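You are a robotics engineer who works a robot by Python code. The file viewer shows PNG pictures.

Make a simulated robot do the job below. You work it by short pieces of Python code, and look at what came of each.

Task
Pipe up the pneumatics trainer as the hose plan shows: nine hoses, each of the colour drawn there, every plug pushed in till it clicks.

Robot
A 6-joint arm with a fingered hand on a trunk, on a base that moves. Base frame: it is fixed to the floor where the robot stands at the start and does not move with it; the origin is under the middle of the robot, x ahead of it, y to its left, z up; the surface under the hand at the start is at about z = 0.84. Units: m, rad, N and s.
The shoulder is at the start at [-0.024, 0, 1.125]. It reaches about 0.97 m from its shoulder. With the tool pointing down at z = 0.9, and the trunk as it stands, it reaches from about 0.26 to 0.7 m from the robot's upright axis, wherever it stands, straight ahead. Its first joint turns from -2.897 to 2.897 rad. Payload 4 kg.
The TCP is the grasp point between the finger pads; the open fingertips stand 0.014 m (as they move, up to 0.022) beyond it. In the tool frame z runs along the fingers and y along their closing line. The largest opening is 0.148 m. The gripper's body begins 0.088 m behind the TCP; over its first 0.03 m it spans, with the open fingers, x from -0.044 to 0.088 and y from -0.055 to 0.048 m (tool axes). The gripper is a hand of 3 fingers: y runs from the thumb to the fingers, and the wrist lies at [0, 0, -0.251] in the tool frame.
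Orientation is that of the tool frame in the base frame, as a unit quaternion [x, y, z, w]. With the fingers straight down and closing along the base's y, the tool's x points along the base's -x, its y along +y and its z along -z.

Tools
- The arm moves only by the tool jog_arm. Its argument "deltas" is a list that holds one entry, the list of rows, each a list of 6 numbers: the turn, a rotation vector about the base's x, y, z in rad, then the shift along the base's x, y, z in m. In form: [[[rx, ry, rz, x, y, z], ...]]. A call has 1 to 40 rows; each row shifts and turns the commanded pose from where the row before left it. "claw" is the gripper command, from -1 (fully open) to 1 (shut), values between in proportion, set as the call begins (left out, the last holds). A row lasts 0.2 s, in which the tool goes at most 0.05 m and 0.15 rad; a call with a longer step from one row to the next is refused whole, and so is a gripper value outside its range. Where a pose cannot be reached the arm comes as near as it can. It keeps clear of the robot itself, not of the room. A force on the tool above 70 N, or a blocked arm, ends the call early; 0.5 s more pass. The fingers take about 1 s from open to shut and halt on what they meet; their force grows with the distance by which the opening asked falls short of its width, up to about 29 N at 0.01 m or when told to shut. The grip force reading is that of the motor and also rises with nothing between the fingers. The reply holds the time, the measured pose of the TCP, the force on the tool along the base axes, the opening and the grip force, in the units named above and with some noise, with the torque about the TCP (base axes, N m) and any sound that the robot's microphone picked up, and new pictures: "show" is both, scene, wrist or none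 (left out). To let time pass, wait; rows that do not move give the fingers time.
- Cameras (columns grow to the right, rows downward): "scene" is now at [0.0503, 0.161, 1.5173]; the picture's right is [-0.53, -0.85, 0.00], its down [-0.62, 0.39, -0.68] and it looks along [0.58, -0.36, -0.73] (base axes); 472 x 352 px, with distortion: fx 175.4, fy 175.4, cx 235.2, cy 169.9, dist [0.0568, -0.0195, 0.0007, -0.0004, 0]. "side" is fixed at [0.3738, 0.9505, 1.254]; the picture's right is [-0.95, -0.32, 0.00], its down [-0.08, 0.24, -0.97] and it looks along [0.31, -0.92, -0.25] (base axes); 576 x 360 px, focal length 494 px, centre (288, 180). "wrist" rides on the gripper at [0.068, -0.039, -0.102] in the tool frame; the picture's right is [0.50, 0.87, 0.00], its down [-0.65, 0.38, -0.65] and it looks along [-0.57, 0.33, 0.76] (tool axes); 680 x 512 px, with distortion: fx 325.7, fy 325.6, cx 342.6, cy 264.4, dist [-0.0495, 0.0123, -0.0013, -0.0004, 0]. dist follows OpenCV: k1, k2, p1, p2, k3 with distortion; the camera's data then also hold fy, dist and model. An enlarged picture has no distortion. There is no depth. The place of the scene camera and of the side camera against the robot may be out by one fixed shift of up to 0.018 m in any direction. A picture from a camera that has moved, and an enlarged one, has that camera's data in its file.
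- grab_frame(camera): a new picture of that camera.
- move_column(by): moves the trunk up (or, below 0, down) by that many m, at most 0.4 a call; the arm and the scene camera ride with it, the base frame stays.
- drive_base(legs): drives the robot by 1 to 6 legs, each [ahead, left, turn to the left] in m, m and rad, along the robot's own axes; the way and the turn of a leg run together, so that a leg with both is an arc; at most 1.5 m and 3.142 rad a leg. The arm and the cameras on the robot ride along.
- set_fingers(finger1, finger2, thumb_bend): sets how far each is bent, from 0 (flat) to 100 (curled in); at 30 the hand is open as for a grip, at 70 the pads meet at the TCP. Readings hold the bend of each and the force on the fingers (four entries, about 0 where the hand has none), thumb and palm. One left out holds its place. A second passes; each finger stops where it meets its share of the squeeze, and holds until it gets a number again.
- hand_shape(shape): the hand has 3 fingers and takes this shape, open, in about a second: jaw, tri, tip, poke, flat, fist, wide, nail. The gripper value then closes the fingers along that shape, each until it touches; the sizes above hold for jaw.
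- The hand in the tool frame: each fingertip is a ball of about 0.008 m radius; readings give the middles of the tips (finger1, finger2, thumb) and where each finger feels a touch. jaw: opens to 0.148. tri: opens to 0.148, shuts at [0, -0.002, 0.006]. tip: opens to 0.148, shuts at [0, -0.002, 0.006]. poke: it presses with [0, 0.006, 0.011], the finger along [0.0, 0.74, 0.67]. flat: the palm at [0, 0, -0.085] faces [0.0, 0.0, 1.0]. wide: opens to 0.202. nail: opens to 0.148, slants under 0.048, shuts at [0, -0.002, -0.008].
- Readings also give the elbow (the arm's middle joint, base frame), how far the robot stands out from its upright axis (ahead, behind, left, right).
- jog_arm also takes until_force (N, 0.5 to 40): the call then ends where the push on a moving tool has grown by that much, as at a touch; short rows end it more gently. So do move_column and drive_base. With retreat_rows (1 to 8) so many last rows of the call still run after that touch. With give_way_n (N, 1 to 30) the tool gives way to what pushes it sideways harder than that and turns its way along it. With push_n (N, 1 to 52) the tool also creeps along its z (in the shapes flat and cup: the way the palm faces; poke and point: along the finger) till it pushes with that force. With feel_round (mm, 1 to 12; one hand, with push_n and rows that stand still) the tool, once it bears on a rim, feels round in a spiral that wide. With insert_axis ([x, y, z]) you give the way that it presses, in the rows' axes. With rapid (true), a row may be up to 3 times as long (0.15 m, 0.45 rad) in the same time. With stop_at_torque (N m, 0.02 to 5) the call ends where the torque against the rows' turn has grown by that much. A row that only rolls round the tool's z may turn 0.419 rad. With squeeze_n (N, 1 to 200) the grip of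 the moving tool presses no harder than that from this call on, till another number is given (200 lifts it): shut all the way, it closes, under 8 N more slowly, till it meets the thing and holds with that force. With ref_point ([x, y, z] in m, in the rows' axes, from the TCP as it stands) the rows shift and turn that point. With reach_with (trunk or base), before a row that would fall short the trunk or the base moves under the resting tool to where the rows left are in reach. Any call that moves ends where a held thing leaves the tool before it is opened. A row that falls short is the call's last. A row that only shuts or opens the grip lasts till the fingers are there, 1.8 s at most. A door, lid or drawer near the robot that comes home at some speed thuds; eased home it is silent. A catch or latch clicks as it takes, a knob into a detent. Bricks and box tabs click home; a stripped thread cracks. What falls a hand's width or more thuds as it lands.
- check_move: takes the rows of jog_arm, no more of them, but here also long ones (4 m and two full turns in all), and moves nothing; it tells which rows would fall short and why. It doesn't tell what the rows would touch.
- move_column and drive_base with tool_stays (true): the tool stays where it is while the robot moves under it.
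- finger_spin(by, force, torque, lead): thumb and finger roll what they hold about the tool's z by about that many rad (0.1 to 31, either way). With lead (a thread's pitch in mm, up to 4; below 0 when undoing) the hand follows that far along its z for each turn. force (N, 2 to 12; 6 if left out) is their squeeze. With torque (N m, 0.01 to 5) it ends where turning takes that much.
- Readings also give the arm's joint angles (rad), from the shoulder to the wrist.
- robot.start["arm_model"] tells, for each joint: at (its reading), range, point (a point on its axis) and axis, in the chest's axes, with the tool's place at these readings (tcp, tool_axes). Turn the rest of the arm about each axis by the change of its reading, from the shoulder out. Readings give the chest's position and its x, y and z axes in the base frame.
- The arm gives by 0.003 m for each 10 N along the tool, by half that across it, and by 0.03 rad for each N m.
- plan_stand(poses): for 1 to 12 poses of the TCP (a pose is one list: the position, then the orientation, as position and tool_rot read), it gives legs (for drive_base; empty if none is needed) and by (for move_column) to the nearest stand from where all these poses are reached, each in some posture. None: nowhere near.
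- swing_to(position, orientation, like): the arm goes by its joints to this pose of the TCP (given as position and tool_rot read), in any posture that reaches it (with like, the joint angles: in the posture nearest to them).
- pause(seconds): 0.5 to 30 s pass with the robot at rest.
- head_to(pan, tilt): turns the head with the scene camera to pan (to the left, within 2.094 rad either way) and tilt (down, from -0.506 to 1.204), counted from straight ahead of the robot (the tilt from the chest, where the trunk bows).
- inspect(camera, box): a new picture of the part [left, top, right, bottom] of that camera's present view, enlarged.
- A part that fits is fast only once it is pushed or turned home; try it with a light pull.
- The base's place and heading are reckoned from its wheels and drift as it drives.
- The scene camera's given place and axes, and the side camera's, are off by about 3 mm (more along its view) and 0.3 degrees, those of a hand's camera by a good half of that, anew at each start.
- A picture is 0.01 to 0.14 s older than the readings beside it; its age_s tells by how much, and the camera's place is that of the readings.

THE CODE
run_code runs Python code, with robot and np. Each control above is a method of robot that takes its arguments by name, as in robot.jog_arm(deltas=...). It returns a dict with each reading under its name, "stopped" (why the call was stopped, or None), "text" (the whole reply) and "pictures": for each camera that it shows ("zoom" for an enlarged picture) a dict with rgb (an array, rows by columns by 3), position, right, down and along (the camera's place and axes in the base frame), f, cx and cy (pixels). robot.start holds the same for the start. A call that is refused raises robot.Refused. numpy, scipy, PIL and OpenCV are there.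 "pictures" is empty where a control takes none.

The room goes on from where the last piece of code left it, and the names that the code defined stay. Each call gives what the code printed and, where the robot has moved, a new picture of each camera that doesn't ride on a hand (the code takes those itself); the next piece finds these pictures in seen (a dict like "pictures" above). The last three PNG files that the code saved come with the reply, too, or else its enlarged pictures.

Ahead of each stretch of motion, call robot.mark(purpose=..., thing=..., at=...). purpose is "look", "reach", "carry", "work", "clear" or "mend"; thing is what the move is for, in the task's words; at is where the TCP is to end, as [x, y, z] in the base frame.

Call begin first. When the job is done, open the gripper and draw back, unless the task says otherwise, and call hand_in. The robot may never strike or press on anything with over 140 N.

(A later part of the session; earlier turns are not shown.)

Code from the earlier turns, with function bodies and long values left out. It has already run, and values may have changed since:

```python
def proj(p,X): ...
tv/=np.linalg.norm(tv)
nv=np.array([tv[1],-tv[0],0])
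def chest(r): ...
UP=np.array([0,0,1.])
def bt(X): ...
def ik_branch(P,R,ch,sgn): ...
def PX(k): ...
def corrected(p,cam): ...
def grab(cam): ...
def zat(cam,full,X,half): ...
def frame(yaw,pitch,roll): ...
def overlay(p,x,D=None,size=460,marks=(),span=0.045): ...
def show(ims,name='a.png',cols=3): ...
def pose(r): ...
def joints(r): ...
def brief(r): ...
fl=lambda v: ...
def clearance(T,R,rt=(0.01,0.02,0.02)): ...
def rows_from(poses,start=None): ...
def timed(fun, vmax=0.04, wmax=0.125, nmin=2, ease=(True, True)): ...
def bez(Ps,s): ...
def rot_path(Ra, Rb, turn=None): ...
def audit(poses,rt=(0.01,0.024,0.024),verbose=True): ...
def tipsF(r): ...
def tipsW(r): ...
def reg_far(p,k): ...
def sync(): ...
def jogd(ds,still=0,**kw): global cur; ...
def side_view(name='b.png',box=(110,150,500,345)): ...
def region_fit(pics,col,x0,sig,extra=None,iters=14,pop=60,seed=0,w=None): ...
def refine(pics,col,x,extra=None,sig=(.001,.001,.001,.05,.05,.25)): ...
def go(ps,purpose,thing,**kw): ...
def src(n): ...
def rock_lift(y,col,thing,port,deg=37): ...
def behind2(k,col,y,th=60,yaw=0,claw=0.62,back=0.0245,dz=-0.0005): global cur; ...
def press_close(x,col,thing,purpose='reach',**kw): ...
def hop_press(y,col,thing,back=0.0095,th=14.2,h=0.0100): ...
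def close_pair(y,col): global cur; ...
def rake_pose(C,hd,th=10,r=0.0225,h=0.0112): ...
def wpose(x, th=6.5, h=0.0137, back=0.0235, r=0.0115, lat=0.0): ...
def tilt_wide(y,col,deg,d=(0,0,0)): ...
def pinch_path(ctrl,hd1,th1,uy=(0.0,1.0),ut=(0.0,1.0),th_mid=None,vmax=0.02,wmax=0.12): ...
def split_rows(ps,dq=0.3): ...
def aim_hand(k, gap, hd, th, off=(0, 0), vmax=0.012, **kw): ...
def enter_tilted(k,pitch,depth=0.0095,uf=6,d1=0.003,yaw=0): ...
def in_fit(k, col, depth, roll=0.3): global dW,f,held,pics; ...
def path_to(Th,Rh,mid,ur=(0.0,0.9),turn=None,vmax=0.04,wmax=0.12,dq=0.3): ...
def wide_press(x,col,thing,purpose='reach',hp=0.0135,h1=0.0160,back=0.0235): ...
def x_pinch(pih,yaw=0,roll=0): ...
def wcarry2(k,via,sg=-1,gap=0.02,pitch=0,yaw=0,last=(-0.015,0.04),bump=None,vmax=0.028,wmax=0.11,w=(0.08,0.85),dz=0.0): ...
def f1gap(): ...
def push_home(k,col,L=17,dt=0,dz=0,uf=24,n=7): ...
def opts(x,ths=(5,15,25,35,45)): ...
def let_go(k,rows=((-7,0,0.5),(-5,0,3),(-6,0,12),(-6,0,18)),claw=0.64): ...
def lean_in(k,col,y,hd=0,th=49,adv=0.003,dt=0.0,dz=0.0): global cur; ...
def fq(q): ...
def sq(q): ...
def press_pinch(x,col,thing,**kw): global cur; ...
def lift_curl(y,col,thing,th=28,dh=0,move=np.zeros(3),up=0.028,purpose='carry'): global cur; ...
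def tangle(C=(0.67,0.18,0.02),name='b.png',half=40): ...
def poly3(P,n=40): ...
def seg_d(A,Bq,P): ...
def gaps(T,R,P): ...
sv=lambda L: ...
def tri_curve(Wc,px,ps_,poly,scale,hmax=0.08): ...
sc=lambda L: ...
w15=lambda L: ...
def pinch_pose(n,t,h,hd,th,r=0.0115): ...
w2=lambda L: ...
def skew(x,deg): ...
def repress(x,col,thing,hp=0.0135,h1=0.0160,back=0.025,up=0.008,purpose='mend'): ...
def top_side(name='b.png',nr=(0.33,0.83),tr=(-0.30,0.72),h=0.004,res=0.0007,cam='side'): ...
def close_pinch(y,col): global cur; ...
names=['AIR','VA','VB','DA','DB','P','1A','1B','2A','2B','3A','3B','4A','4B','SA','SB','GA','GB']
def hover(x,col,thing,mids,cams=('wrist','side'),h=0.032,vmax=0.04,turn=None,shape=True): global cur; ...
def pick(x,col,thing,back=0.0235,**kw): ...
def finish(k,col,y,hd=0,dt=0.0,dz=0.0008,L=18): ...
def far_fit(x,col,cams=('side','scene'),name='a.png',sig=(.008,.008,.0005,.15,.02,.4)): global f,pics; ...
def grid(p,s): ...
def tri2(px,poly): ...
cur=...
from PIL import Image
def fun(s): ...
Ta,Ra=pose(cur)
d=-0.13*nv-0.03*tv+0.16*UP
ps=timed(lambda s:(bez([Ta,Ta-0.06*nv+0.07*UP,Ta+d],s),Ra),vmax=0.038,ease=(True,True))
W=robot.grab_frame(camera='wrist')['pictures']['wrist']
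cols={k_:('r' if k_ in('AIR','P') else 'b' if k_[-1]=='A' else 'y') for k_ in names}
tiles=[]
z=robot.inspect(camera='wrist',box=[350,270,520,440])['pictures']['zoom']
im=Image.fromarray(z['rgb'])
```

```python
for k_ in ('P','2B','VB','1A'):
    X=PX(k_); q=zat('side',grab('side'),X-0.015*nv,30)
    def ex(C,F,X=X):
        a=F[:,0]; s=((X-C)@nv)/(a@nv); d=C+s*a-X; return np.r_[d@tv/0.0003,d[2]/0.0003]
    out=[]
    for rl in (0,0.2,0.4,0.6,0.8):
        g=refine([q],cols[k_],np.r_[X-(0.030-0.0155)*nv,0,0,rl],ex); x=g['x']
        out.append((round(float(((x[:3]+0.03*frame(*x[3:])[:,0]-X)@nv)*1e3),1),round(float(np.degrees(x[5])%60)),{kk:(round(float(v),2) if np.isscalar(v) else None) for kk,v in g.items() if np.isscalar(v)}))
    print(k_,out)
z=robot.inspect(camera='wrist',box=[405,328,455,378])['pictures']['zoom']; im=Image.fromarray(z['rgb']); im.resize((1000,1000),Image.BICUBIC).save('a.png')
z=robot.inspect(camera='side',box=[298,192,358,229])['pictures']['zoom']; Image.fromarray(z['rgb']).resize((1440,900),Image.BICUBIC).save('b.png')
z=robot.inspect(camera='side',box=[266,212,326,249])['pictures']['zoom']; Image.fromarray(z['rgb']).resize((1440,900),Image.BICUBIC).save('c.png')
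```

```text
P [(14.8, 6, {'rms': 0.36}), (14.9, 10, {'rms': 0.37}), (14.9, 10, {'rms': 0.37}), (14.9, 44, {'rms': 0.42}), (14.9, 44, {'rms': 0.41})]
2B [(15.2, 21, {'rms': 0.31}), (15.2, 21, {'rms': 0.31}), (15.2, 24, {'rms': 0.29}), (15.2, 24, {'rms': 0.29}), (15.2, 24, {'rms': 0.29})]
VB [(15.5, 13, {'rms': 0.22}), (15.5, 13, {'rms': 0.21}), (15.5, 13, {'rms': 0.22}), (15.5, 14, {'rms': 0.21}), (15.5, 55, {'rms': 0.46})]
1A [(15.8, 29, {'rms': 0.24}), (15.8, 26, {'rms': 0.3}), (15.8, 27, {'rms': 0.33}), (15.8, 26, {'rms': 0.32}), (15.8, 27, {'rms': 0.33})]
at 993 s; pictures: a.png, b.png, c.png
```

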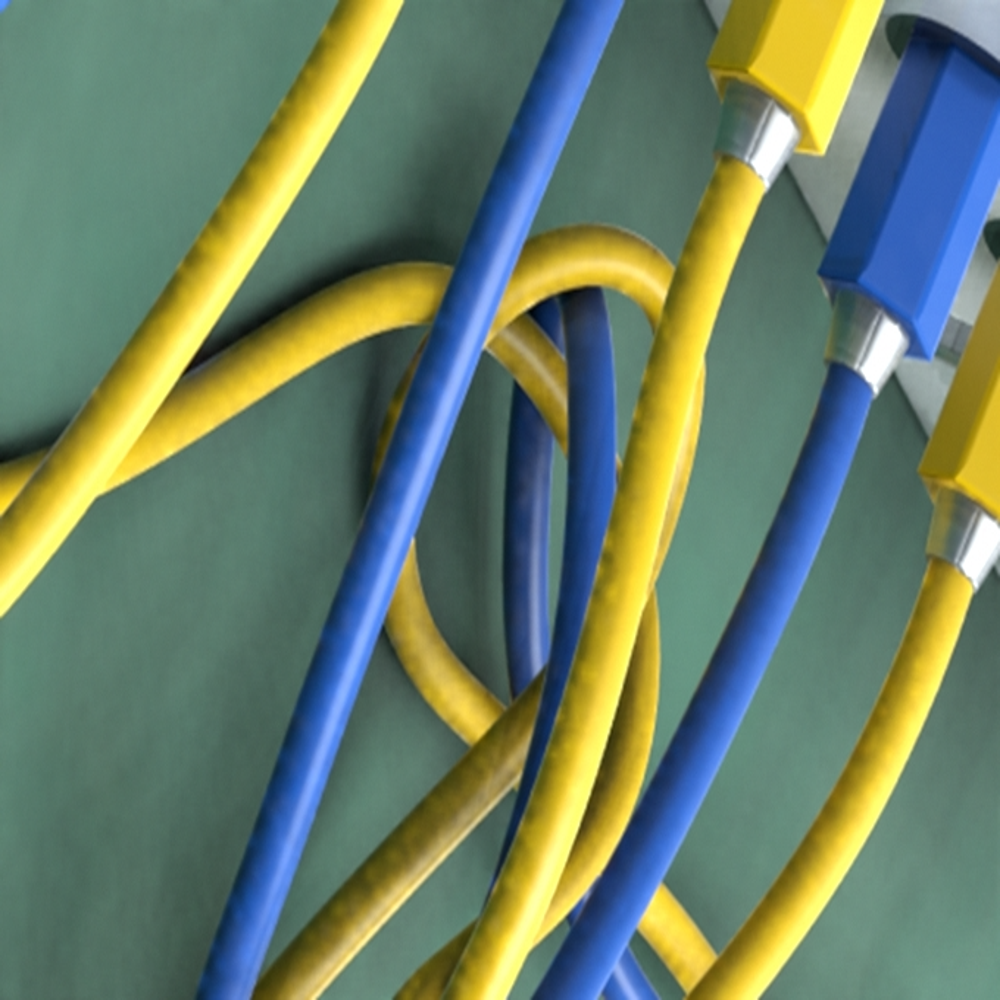

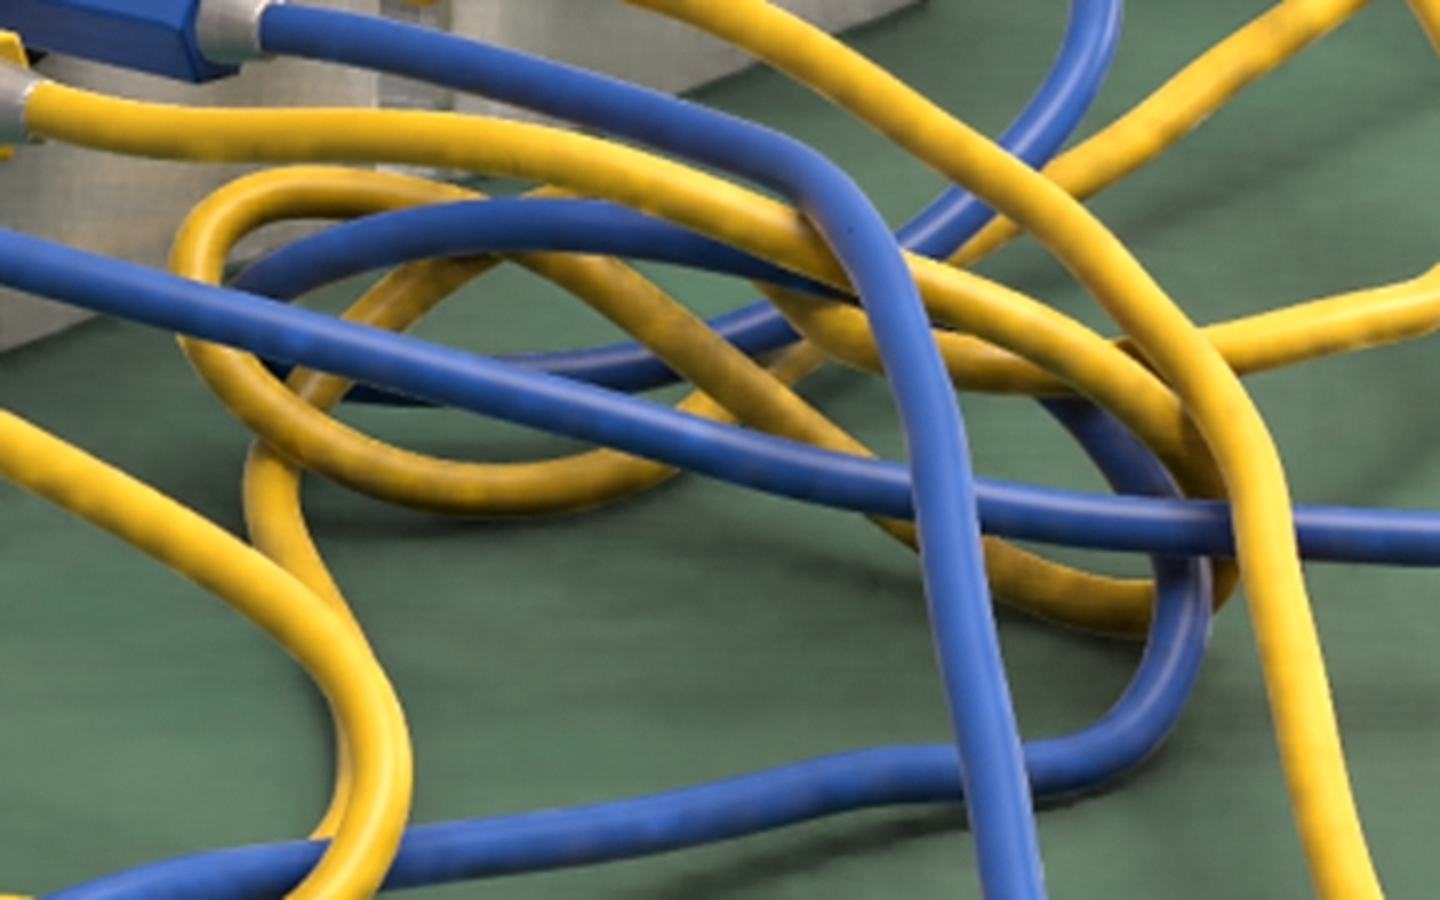

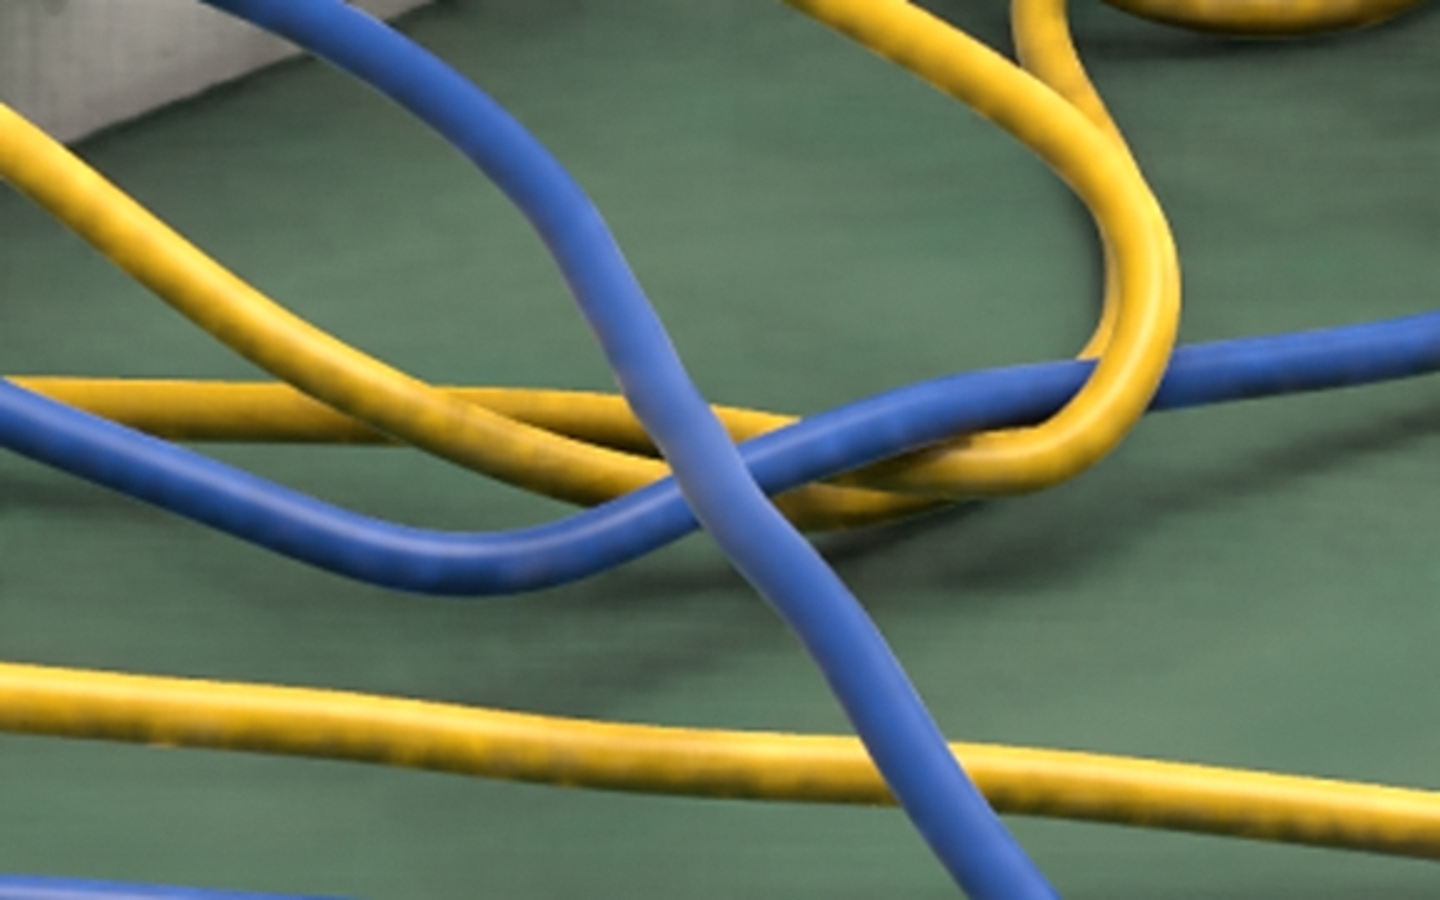

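```python
tiles=[];tiles2=[]
Wc=grab('wrist')
for k_ in ('VB','DB','P','1A','1B','2B'):
    X=PX(k_); uv=proj(Wc,np.array([X-0.012*nv]))[0]
    bx=[int(uv[0]-19),int(uv[1]-19),int(uv[0]+19),int(uv[1]+19)]
    p=corrected(robot.inspect(camera='wrist',box=bx)['pictures']['zoom'],'wrist')
    uv=proj(p,np.array([X-0.010*nv]))[0]; r=0.021*p['f']/np.linalg.norm(X-p['position'])
    tiles.append(np.array(Image.fromarray(p['rgb']).transform((500,500),Image.EXTENT,(uv[0]-r,uv[1]-r,uv[0]+r,uv[1]+r),Image.BICUBIC)))
    q=zat('side',grab('side'),X-0.012*nv,26); uv=proj(q,np.array([X-0.012*nv]))[0]; r=0.024*q['f']/np.linalg.norm(X-q['position'])
    tiles2.append(np.array(Image.fromarray(q['rgb']).transform((500,400),Image.EXTENT,(uv[0]-r,uv[1]-.8*r,uv[0]+r,uv[1]+.8*r),Image.BICUBIC)))
Image.fromarray(np.vstack([np.hstack(tiles[:3]),np.hstack(tiles[3:])])).save('a.png')
Image.fromarray(np.vstack([np.hstack(tiles2[:3]),np.hstack(tiles2[3:])])).save('b.png')
print({k_:bt(PX(k_)).round(4).tolist() for k_ in names})
```

```text
{'AIR': [0.805, 0.6352, 0.8849], 'VA': [0.805, 0.5392, 0.8849], 'VB': [0.805, 0.4912, 0.8849], 'DA': [0.805, 0.4192, 0.8849], 'DB': [0.805, 0.3712, 0.8849], 'P': [0.805, 0.3032, 0.8849], '1A': [0.805, 0.2612, 0.8849], '1B': [0.805, 0.2192, 0.8849], '2A': [0.805, 0.1772, 0.8849], '2B': [0.805, 0.1352, 0.8849], '3A': [0.805, 0.0932, 0.8849], '3B': [0.805, 0.0512, 0.8849], '4A': [0.805, 0.0092, 0.8849], '4B': [0.805, -0.0328, 0.8849], 'SA': [0.805, -0.1008, 0.8849], 'SB': [0.805, -0.1488, 0.8849], 'GA': [0.805, -0.2208, 0.8849], 'GB': [0.805, -0.2688, 0.8849]}
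at 993 s; pictures: a.png, b.png
```

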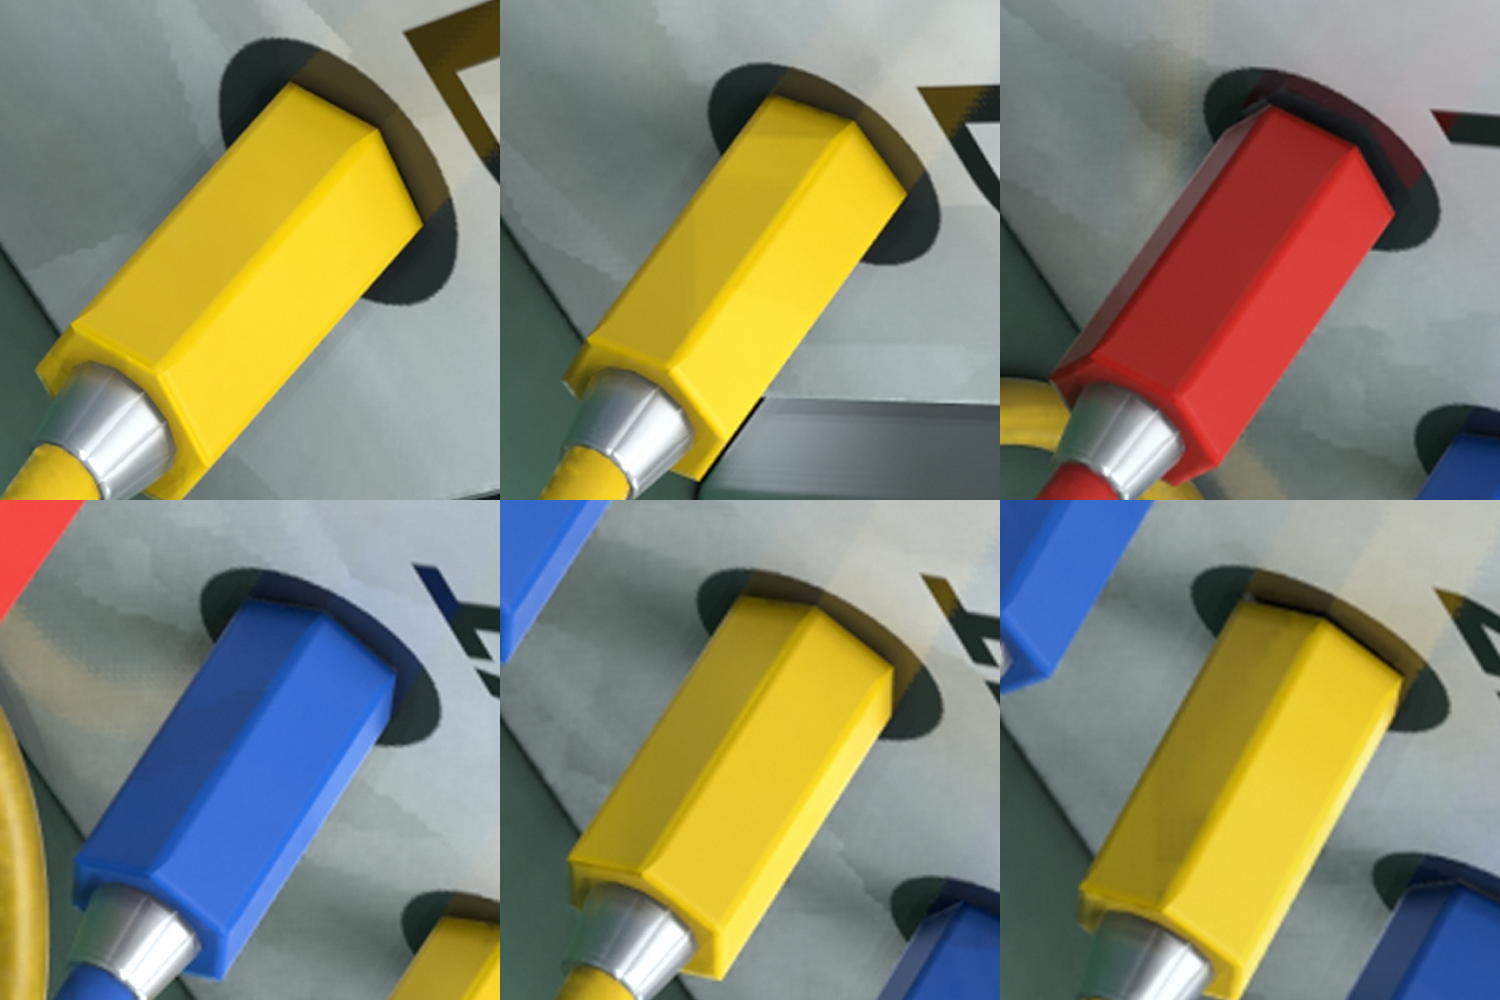

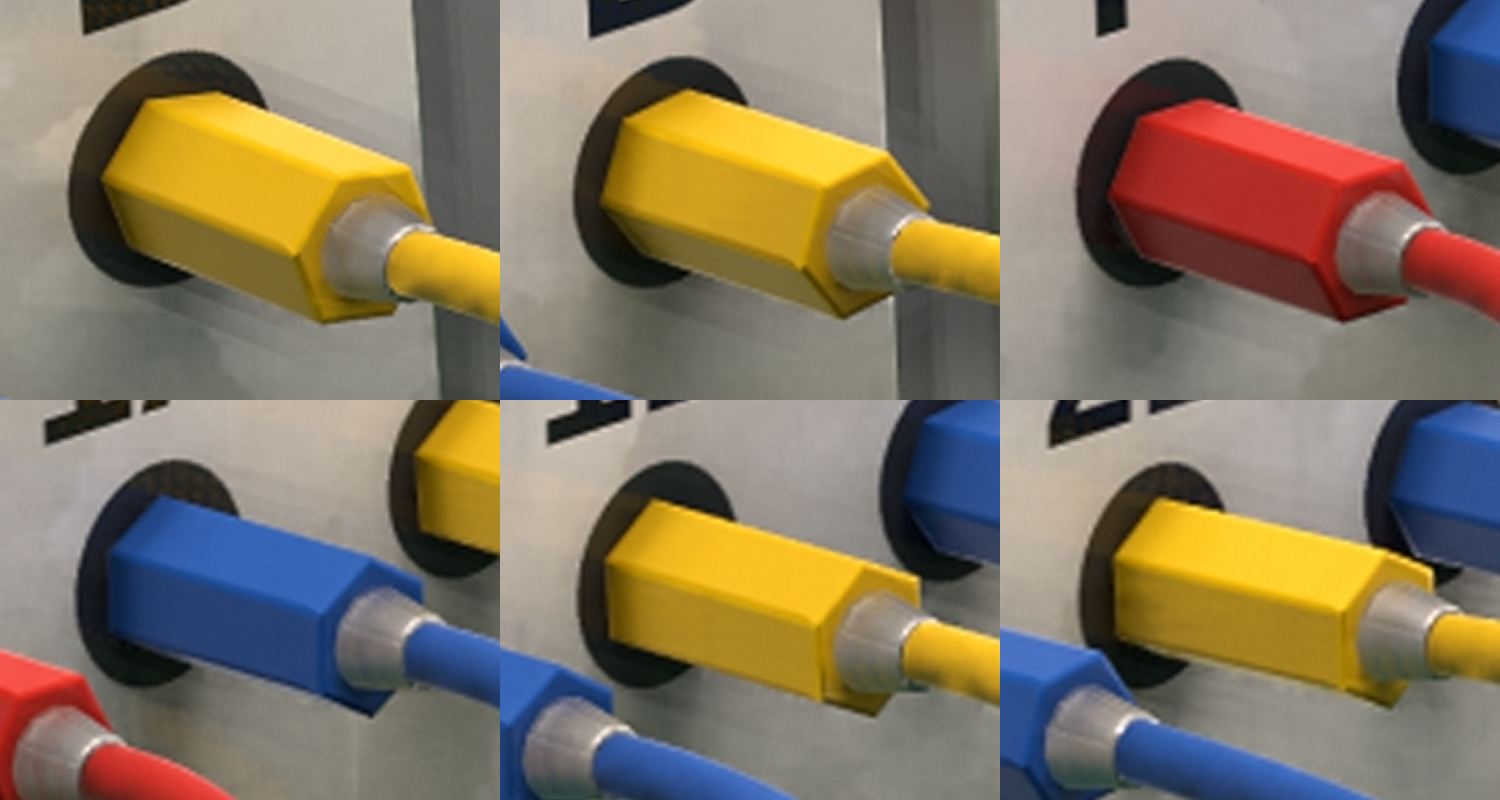

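```python
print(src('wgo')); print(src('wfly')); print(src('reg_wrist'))
print('chest',bt(chest(cur)[0]), 'q',joints(cur).round(2))
ch=chest(cur)
for k_ in ('P','2B'):
    for hd in (-10,-5,0,5,10):
        for th in (44,48,52):
            T,R=pinch_pose(0.764,bt(PX(k_))[1],0.0445,hd,th)
            q=ik_branch(T,R,ch,-1)
            print(k_,hd,th,None if q is None else q.round(2), np.round(clearance(T,R,(0.02,0.02,0.02)),3))
```

```text
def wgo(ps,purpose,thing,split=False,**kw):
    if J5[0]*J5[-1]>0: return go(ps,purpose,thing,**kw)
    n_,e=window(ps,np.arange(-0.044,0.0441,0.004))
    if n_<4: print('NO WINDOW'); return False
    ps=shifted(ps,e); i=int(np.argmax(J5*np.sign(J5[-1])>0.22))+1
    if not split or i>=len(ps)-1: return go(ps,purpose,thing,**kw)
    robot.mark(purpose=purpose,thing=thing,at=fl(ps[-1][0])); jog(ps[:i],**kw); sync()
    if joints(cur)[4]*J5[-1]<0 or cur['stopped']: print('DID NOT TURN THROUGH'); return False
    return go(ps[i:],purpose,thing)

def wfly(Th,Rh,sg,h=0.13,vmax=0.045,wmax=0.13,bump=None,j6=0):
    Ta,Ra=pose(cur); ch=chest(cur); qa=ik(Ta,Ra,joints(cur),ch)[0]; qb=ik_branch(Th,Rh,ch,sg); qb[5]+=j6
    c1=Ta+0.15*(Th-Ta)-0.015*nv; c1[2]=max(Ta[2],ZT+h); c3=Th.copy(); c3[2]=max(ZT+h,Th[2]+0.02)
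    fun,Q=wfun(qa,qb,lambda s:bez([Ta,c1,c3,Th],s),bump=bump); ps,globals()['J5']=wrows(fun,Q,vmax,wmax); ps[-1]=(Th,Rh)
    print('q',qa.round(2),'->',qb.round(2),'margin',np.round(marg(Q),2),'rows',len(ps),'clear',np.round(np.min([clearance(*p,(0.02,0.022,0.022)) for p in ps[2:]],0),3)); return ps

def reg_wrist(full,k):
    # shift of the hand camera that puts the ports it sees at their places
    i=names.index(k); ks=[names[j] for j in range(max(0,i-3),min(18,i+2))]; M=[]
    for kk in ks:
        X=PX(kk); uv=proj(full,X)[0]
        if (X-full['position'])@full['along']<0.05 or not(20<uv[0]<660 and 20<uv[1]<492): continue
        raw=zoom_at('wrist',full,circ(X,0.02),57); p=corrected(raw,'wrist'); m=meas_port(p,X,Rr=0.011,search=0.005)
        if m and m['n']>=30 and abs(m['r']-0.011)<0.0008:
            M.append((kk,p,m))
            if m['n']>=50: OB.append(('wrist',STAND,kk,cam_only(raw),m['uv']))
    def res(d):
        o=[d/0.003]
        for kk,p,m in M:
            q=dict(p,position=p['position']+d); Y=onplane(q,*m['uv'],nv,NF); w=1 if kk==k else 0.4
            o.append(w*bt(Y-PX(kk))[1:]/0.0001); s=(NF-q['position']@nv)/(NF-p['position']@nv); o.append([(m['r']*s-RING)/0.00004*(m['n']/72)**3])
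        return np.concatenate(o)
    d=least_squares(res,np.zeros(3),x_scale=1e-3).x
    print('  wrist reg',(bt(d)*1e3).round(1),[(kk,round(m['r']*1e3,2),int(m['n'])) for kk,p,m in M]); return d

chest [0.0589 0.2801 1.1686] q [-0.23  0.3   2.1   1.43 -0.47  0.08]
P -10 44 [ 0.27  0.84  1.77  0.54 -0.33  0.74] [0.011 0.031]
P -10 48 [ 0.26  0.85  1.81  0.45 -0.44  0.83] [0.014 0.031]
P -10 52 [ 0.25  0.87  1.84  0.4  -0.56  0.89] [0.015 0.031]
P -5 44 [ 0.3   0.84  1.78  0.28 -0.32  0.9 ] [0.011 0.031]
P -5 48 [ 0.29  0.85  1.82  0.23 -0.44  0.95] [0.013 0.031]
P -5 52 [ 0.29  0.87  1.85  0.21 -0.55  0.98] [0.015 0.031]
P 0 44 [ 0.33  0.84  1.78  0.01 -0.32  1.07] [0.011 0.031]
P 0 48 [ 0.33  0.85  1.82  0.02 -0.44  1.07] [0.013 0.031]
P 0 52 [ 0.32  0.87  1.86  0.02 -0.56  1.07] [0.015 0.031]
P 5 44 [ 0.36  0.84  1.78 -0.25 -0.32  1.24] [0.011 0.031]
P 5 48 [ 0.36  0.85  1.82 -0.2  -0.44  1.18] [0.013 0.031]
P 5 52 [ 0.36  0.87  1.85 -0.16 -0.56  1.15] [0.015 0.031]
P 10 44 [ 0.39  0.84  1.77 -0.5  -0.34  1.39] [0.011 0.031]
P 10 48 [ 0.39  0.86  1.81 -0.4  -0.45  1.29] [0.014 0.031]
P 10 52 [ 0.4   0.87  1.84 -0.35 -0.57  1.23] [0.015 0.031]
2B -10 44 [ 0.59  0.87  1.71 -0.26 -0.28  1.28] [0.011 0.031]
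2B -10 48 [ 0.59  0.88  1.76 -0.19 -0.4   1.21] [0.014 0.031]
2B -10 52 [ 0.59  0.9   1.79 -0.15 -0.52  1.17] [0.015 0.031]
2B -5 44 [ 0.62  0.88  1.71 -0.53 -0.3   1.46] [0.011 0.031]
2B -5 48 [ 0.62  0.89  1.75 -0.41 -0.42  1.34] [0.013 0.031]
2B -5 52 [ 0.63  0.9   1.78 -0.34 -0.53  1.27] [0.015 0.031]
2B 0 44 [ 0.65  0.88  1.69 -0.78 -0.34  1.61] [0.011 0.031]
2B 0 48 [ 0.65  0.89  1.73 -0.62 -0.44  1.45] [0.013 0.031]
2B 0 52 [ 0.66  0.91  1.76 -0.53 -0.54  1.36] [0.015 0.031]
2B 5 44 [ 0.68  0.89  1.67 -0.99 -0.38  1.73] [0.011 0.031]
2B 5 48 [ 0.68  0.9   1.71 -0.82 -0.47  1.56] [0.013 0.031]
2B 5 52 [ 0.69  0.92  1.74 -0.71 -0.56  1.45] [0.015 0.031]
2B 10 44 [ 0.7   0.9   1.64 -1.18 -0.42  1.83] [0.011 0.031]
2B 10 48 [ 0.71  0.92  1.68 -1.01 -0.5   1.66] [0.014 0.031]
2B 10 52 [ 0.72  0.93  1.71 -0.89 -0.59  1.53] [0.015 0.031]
at 993 s; pictures: none, as the robot has not moved
```

```python
Th,Rh=pinch_pose(0.750,0.3032,0.085,2,48)
Ta,Ra=pose(cur); rp=rot_path(Ra,Rh); c1=Ta+0.6*(Th-Ta); c1[2]=Ta[2]-0.03; c2=Th-0.02*nv+0.06*UP
ps=timed(lambda s:(bez([Ta,c1,c2,Th],s),rp(s)),vmax=0.04); au=audit(ps,(0.024,0.024,0.024))
if au['box']>0.01 and au['j5']>0.15:
    go(ps,'reach','red plug in P, to press it home after the tug',claw=0.64)
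    Wc=grab('wrist'); Image.fromarray(Wc['rgb']).save('w.png')
    X=PX('P'); p=zat('wrist',Wc,np.array([X-0.055*nv,X+0.005*nv]),70)
    x0=np.r_[X-(0.030-0.0149)*nv,0,0,np.radians(8)]
    f=refine([p],'r',x0,sig=(.003,.003,.001,.02,.02,.2)); print((bt(f['x'][:3]-x0[:3])*1e3).round(1),np.degrees(f['x'][3:]).round(1),f['rms'])
    show([overlay(p,f['x'],size=560,span=0.045)],'a.png'); print(tipsF(cur).round(1).tolist(),f1gap())
```

```text
audit {'n': 10.0, 'err': 0.0, 'lim': 0.463, 'j5': 0.308, 'dq': 0.242, 'box': 0.025, 'table': 0.07} q_end [ 0.34  0.74  1.9  -0.08 -0.4   1.12]
t 995.1 stopped None TCP [0.7493 0.3047 0.9339] F [-0.3  0.1  0. ] q [ 0.34  0.74  1.9  -0.06 -0.4   1.11]
  bend [65.0, 65.0, 61.0] ff [0.1, 0.0, 0.0, 0.0, 0.1, 0.0] gf 1.1 tips [[0.0163, 0.0086, 0.0052], [-0.0143, 0.009, 0.005], [-0.0005, -0.0229, 0.0049]]
  >> joints allow a turn about the tool's z of: [1.92, -4.014]
  miss mm [-0.1  1.5  0.6] mrad [-3.4  2.9 -5.2]
[-0.2 -0.1 -0.5] [-0.5  0.8  2.4] 0.29079749937698696
[[18.4, 0.7, 5.2], [-7.9, -14.9, 5.0], [-11.9, 19.6, 4.9]] [np.float64(25.8), np.float64(26.1)]
at 995 s; pictures: scene, side, w.png, a.png
```

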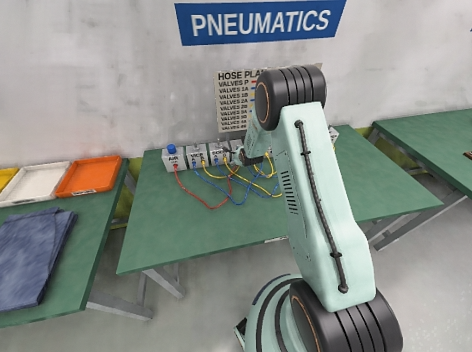

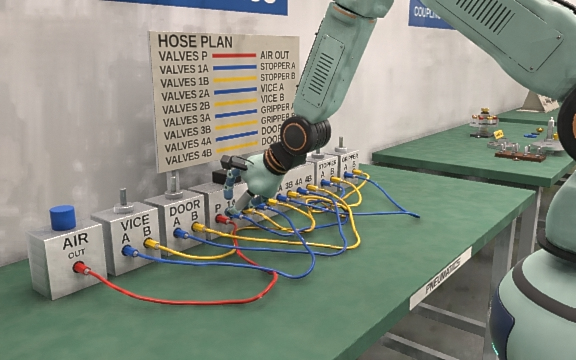

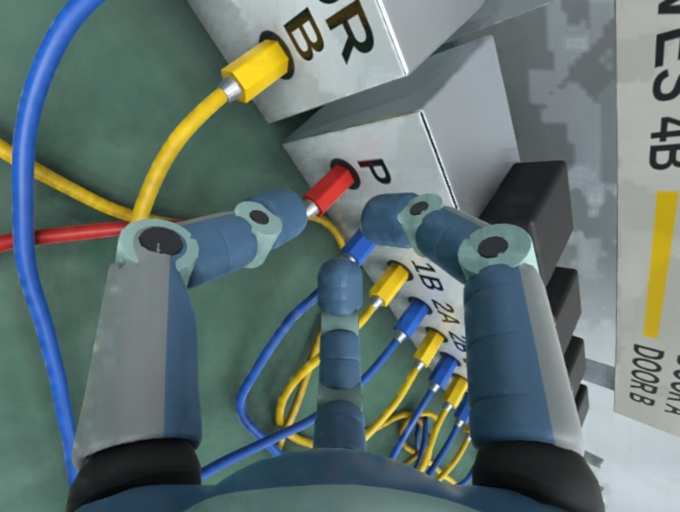

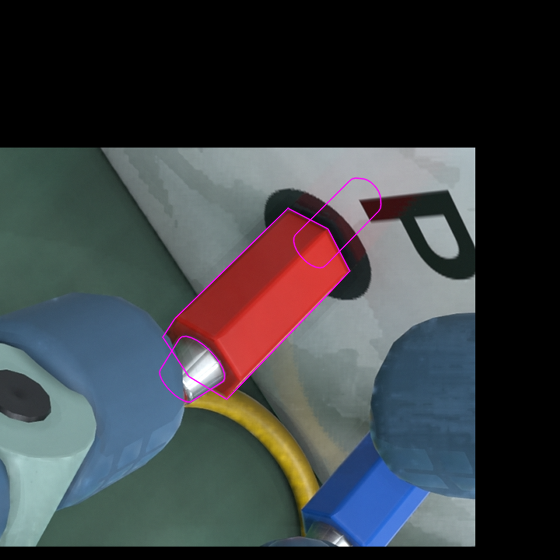

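```python
def seat_again(k,col,hd=2,gap=0.001):
    global cur
    t=bt(PX(k))[1]; Tb,Rb=pinch_pose(0.7652-gap,t,0.0450,hd,48); Ta,Ra=pose(cur); rp=rot_path(Ra,Rb)
    ps=timed(lambda s:(bez([Ta,Tb-0.006*nv+0.012*UP,Tb],s),rp(s)),vmax=0.014); au=audit(ps,(0.022,0.022,0.022))
    if not go(ps,'reach','plug in '+k+', to press it home'): return False
    if np.linalg.norm(cur['wrist_force'])>6: print('FORCE'); return False
    robot.mark(purpose='work',thing='push the plug home in '+k,at=fl(Tb+0.006*nv))
    cur=robot.set_fingers(finger1=65,finger2=70,thumb_bend=70); brief(cur); sync()
    print('tips vs port',(bt(tipsW(cur)-PX(k))*1e3).round(1).tolist(),f1gap())
    X=PX(k); p=zat('wrist',grab('wrist'),np.array([X-0.045*nv,X+0.005*nv]),70); q=zat('side',grab('side'),X-0.015*nv,36)
    x0=np.r_[X-(0.014+gap)*nv,0,0,0.15]; show([overlay(p,x0,size=560,span=0.04),overlay(q,x0,size=560,span=0.04)],'a.png'); return True
seat_again('P','r')
```

```text
audit {'n': 5.0, 'err': 0.0, 'lim': 0.677, 'j5': 0.403, 'dq': 0.032, 'box': 0.012, 'table': 0.031} q_end [ 0.34  0.85  1.82 -0.07 -0.44  1.12]
t 996.4 stopped None TCP [0.7628 0.3037 0.8928] F [-0.5  0.5  0.3] q [ 0.34  0.85  1.83 -0.07 -0.44  1.11]
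  bend [63.0, 63.0, 63.0] ff [0.1, 0.0, 0.1, 0.0, 0.1, 0.0] gf 0.0 tips [[0.0178, 0.01, 0.006], [-0.0178, 0.011, 0.005], [-0.0004, -0.0206, 0.0058]]
  >> joints allow a turn about the tool's z of: [1.92, -4.014]
  miss mm [-0.8  0.6 -0.5] mrad [-1.1 -5.9  4.9]
t 997.7 stopped None TCP [0.7627 0.3041 0.8924] F [-0.4  1.6  0.2] q [ 0.34  0.85  1.83 -0.07 -0.45  1.11]
  bend [65.0, 67.0, 70.0] ff [0.0, 0.0, 0.0, 0.1, 0.1, 0.1] gf 0.0 tips [[0.015, 0.0079, 0.0066], [-0.0104, 0.0063, 0.0071], [-0.0003, -0.0115, 0.0078]]
  >> mean force: [0.16, 0.44, 0.17]
tips vs port [[-25.9, 1.7, 16.3], [-40.3, -10.2, -1.0], [-40.7, 10.2, -1.6]] [np.float64(13.1), np.float64(14.4)]
at 998 s; pictures: scene, side, a.png
```

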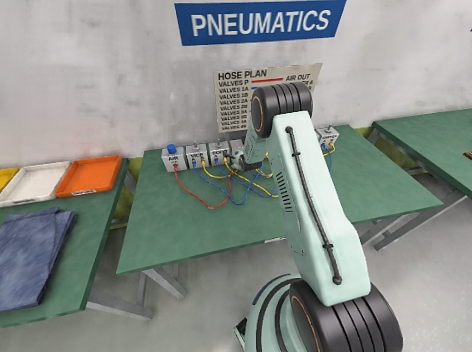

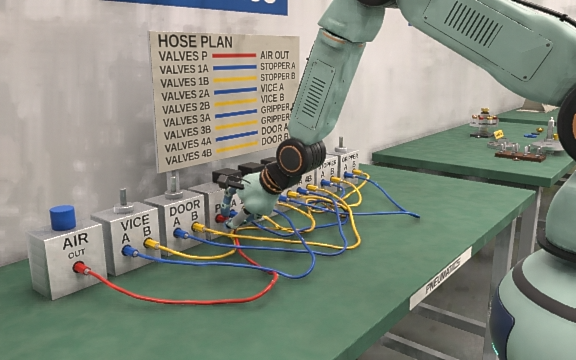

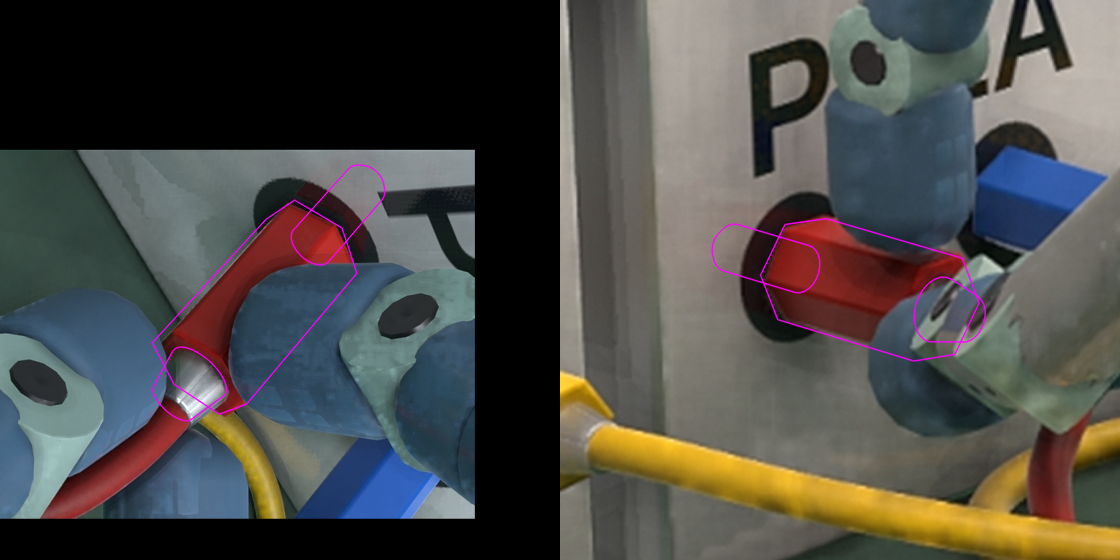

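```python
robot.mark(purpose='work',thing='push the plug home in P',at=fl(pose(cur)[0]+0.007*nv))
jogd([(13/6,0,0.5 if i<2 else 0) for i in range(6)],until_force=19); print(tipsF(cur).round(1).tolist(),f1gap())
def look_seat(k,gap=0.0):
    X=PX(k); p=zat('wrist',grab('wrist'),np.array([X-0.035*nv,X+0.005*nv]),60); q=zat('side',grab('side'),X-0.015*nv,30)
    x0=np.r_[X-(0.014+gap)*nv,0,0,0.15]; show([overlay(p,x0,size=660,span=0.03),overlay(q,x0,size=660,span=0.03)],'a.png')
look_seat('P')
```

```text
t 999.4 stopped None TCP [0.7708 0.3028 0.893 ] F [-13.6   1.8  -0.3] q [ 0.34  0.86  1.79 -0.08 -0.41  1.12]
  bend [65.0, 68.0, 69.0] ff [0.1, 1.8, 0.1, 0.1, 3.8, 0.1] gf 2.8 tips [[0.015, 0.0079, 0.0066], [-0.0104, 0.0063, 0.0071], [-0.0002, -0.01, 0.0055]]
  >> touch: [-, [-0.0051, 0.0076, 0.0096], [0.0029, -0.006, 0.0097]]
  >> joints allow a turn about the tool's z of: [1.92, -4.014]
  touch f2 [-0.6 -9.1  9.6] h 46.1
  touch th [-0.5  6.6  9.7] h 46.1
  moved [ 6.3 -0.4  0.9]
[[16.9, 0.7, 6.6], [-5.9, -10.7, 7.1], [-5.2, 8.6, 5.5]] [np.float64(6.7), np.float64(7.9)]
at 999 s; pictures: scene, side, a.png
```

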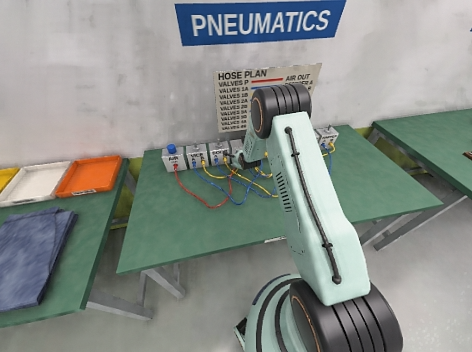

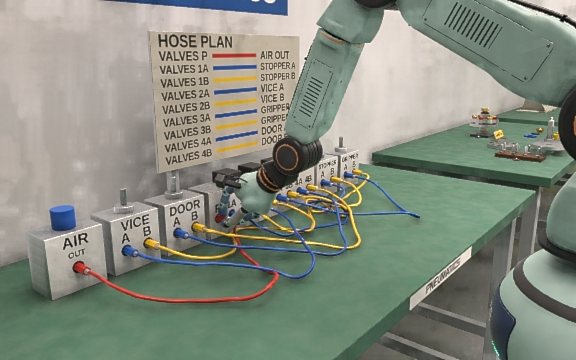

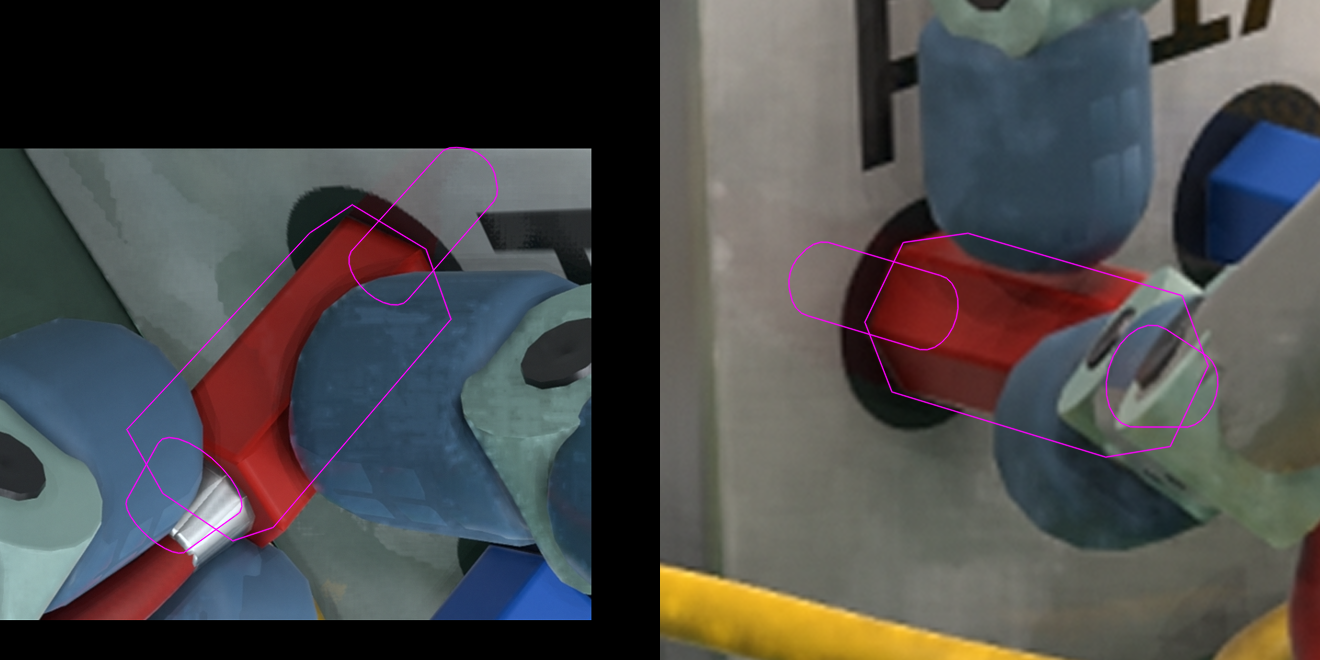

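```python
def ring_view(k,name):
    X=PX(k); Wc=grab('wrist'); p=zat('wrist',Wc,np.array([X-0.012*nv,X+0.002*nv]),40); q=zat('side',grab('side'),X-0.008*nv,24); T=[]
    for c in (p,q):
        uv=proj(c,np.array([X-0.004*nv]))[0]; r=0.016*c['f']/np.linalg.norm(X-c['position'])
        T.append(np.array(Image.fromarray(c['rgb']).transform((600,600),Image.EXTENT,(uv[0]-r,uv[1]-r,uv[0]+r,uv[1]+r),Image.BICUBIC)))
    im=np.hstack(T).astype(float); Image.fromarray((255*(im/255)**0.7).astype(np.uint8)).save(name)
ring_view('P','a.png')
jogd([(1.5,0,0),(1.5,0,0),(1.0,0,0)],until_force=10); print(tipsF(cur).round(1).tolist(),f1gap())
ring_view('P','b.png')
```

```text
t 1000.5 stopped None TCP [0.7708 0.3027 0.8923] F [-19.1   1.4   0.2] q [ 0.34  0.86  1.78 -0.08 -0.4   1.12]
  bend [65.0, 67.0, 70.0] ff [0.1, 2.3, 0.0, 0.0, 9.0, 0.0] gf 5.4 tips [[0.015, 0.0079, 0.0066], [-0.0107, 0.0042, 0.0067], [0.0006, -0.0102, 0.0061]]
  >> touch: [-, [-0.0057, 0.0052, 0.0109], [0.0032, -0.0068, 0.0099]]
  >> joints allow a turn about the tool's z of: [1.92, -4.014]
  touch f2 [-2.3 -7.4 10.9] h 43.2
  touch th [-0.6  7.5  9.9] h 45.1
  moved [ 0.3 -0.8 -1.2]
[[16.9, 0.7, 6.6], [-7.2, -9.0, 6.7], [-4.6, 9.1, 6.1]] [np.float64(6.3), np.float64(7.4)]
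at 1000 s; pictures: scene, side, a.png, b.png
```

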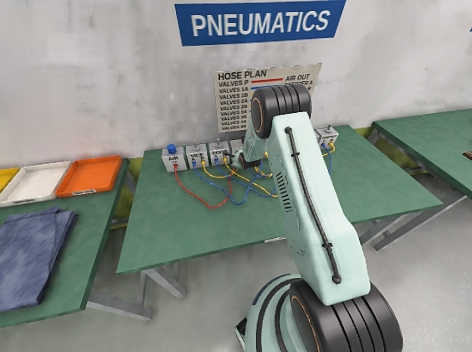

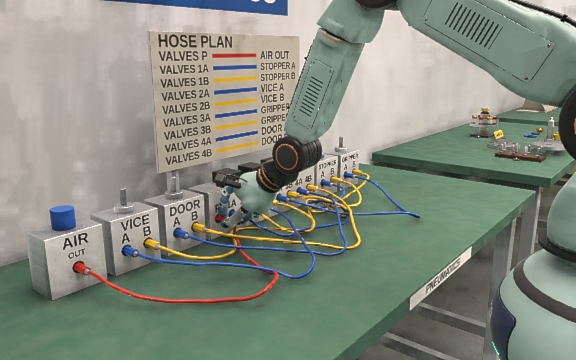

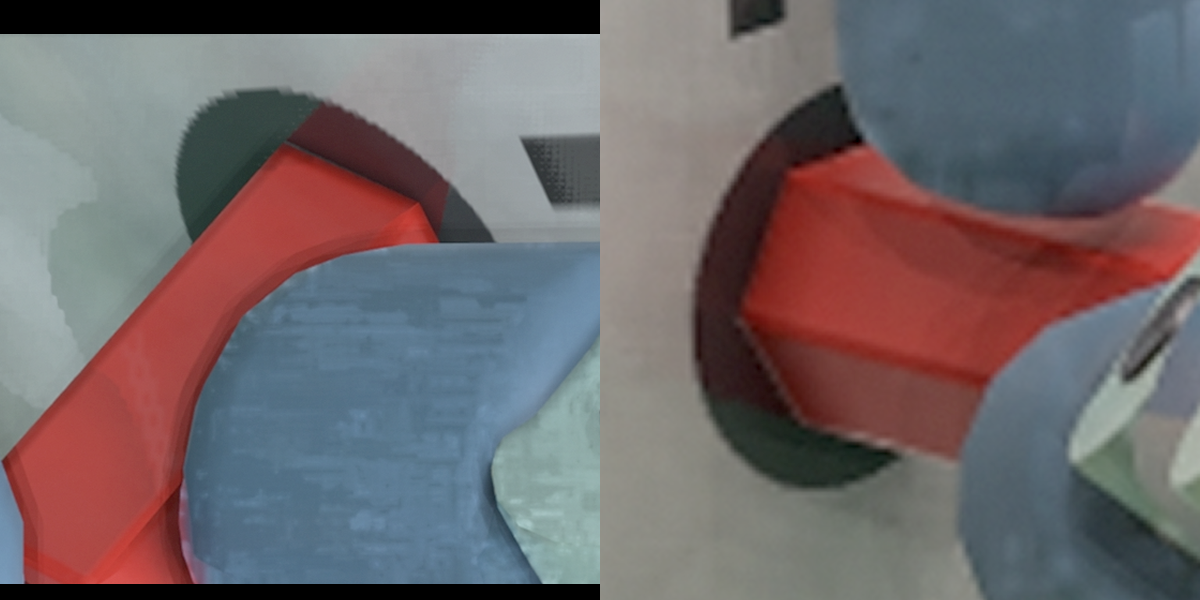

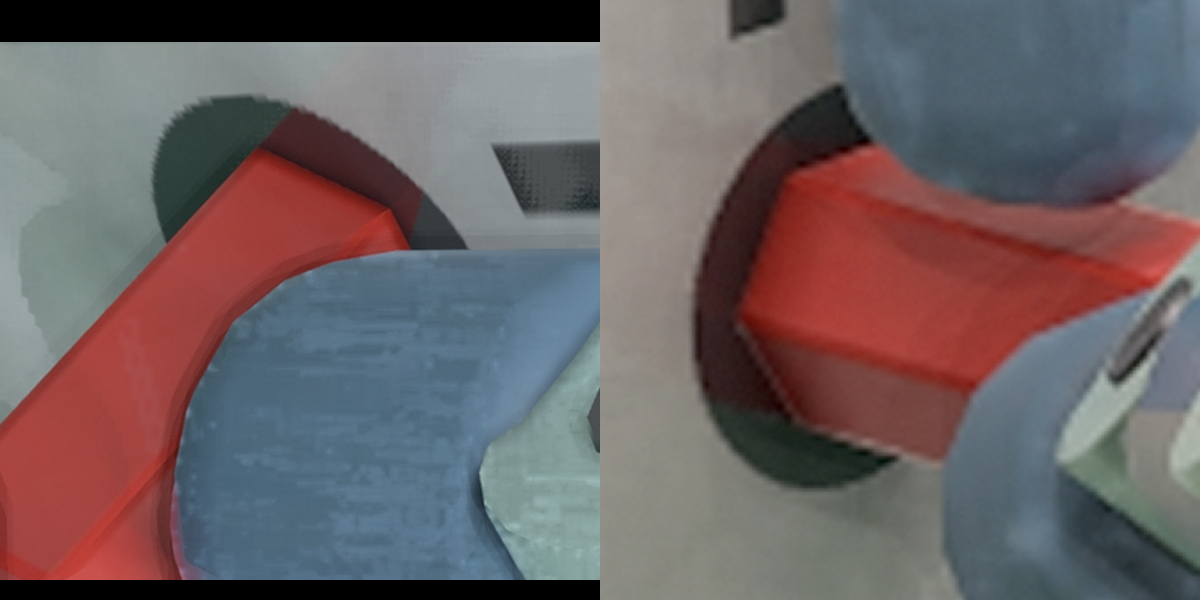

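```python
let_go('P')
Th,Rh=pinch_pose(0.750,0.1352,0.085,0,48); Ta,Ra=pose(cur); rp=rot_path(Ra,Rh)
ps=timed(lambda s:(bez([Ta,Ta+0.025*UP-0.01*nv-0.02*tv,Th+0.025*UP-0.01*nv+0.02*tv,Th],s),rp(s)),vmax=0.04); au=audit(ps,(0.024,0.024,0.024))
if au['box']>0.01 and au['j5']>0.15:
    go(ps,'reach','yellow plug in 2B, to press it home after the tug')
    Wc=grab('wrist'); Image.fromarray(Wc['rgb']).save('w.png')
    X=PX('2B'); p=zat('wrist',Wc,np.array([X-0.055*nv,X+0.005*nv]),70)
    x0=np.r_[X-(0.030-0.0152)*nv,0,0,np.radians(23)]
    f=refine([p],'y',x0,sig=(.003,.003,.001,.02,.02,.2)); print((bt(f['x'][:3]-x0[:3])*1e3).round(1),np.degrees(f['x'][3:]).round(1),f['rms'])
    show([overlay(p,f['x'],size=560,span=0.045)],'a.png'); print(tipsF(cur).round(1).tolist(),f1gap())
    ring_view('P','b.png')
```

```text
t 1001.8 stopped None TCP [0.7557 0.3032 0.9277] F [ 0.1  0.  -0.2] q [ 0.34  0.76  1.88 -0.08 -0.41  1.12]
  bend [63.0, 63.0, 63.0] ff [0.0, 0.1, 0.1, 0.0, 0.0, 0.1] gf 0.1 tips [[0.0184, 0.0096, 0.0062], [-0.0183, 0.0115, 0.0057], [0.0011, -0.0214, 0.0059]]
  >> joints allow a turn about the tool's z of: [1.92, -4.014]
  moved [-15.2   0.4  34.4]
audit {'n': 6.0, 'err': 0.0, 'lim': 0.653, 'j5': 0.4, 'dq': 0.153, 'box': 0.024, 'table': 0.07} q_end [ 0.67  0.79  1.81 -0.68 -0.42  1.51]
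t 1003.4 stopped None TCP [0.7508 0.1353 0.9328] F [0.1 0.5 0.6] q [ 0.67  0.79  1.8  -0.7  -0.41  1.53]
  bend [63.0, 63.0, 63.0] ff [0.0, 0.0, 0.0, 0.0, 0.1, 0.1] gf 0.1 tips [[0.0184, 0.0096, 0.0062], [-0.0183, 0.0115, 0.0057], [0.0011, -0.0214, 0.0059]]
  >> joints allow a turn about the tool's z of: [1.396, -4.538]
  miss mm [ 1.4  0.1 -0.5] mrad [3.2 4.6 1.9]
[-0.8 -1.2 -0.3] [ 1.2  0.  24.5] 0.32823794945341545
[[20.7, 0.9, 6.2], [-10.1, -19.1, 5.7], [-9.7, 19.1, 5.9]] [np.float64(24.1), np.float64(25.0)]
at 1003 s; pictures: scene, side, w.png, a.png, b.png
```

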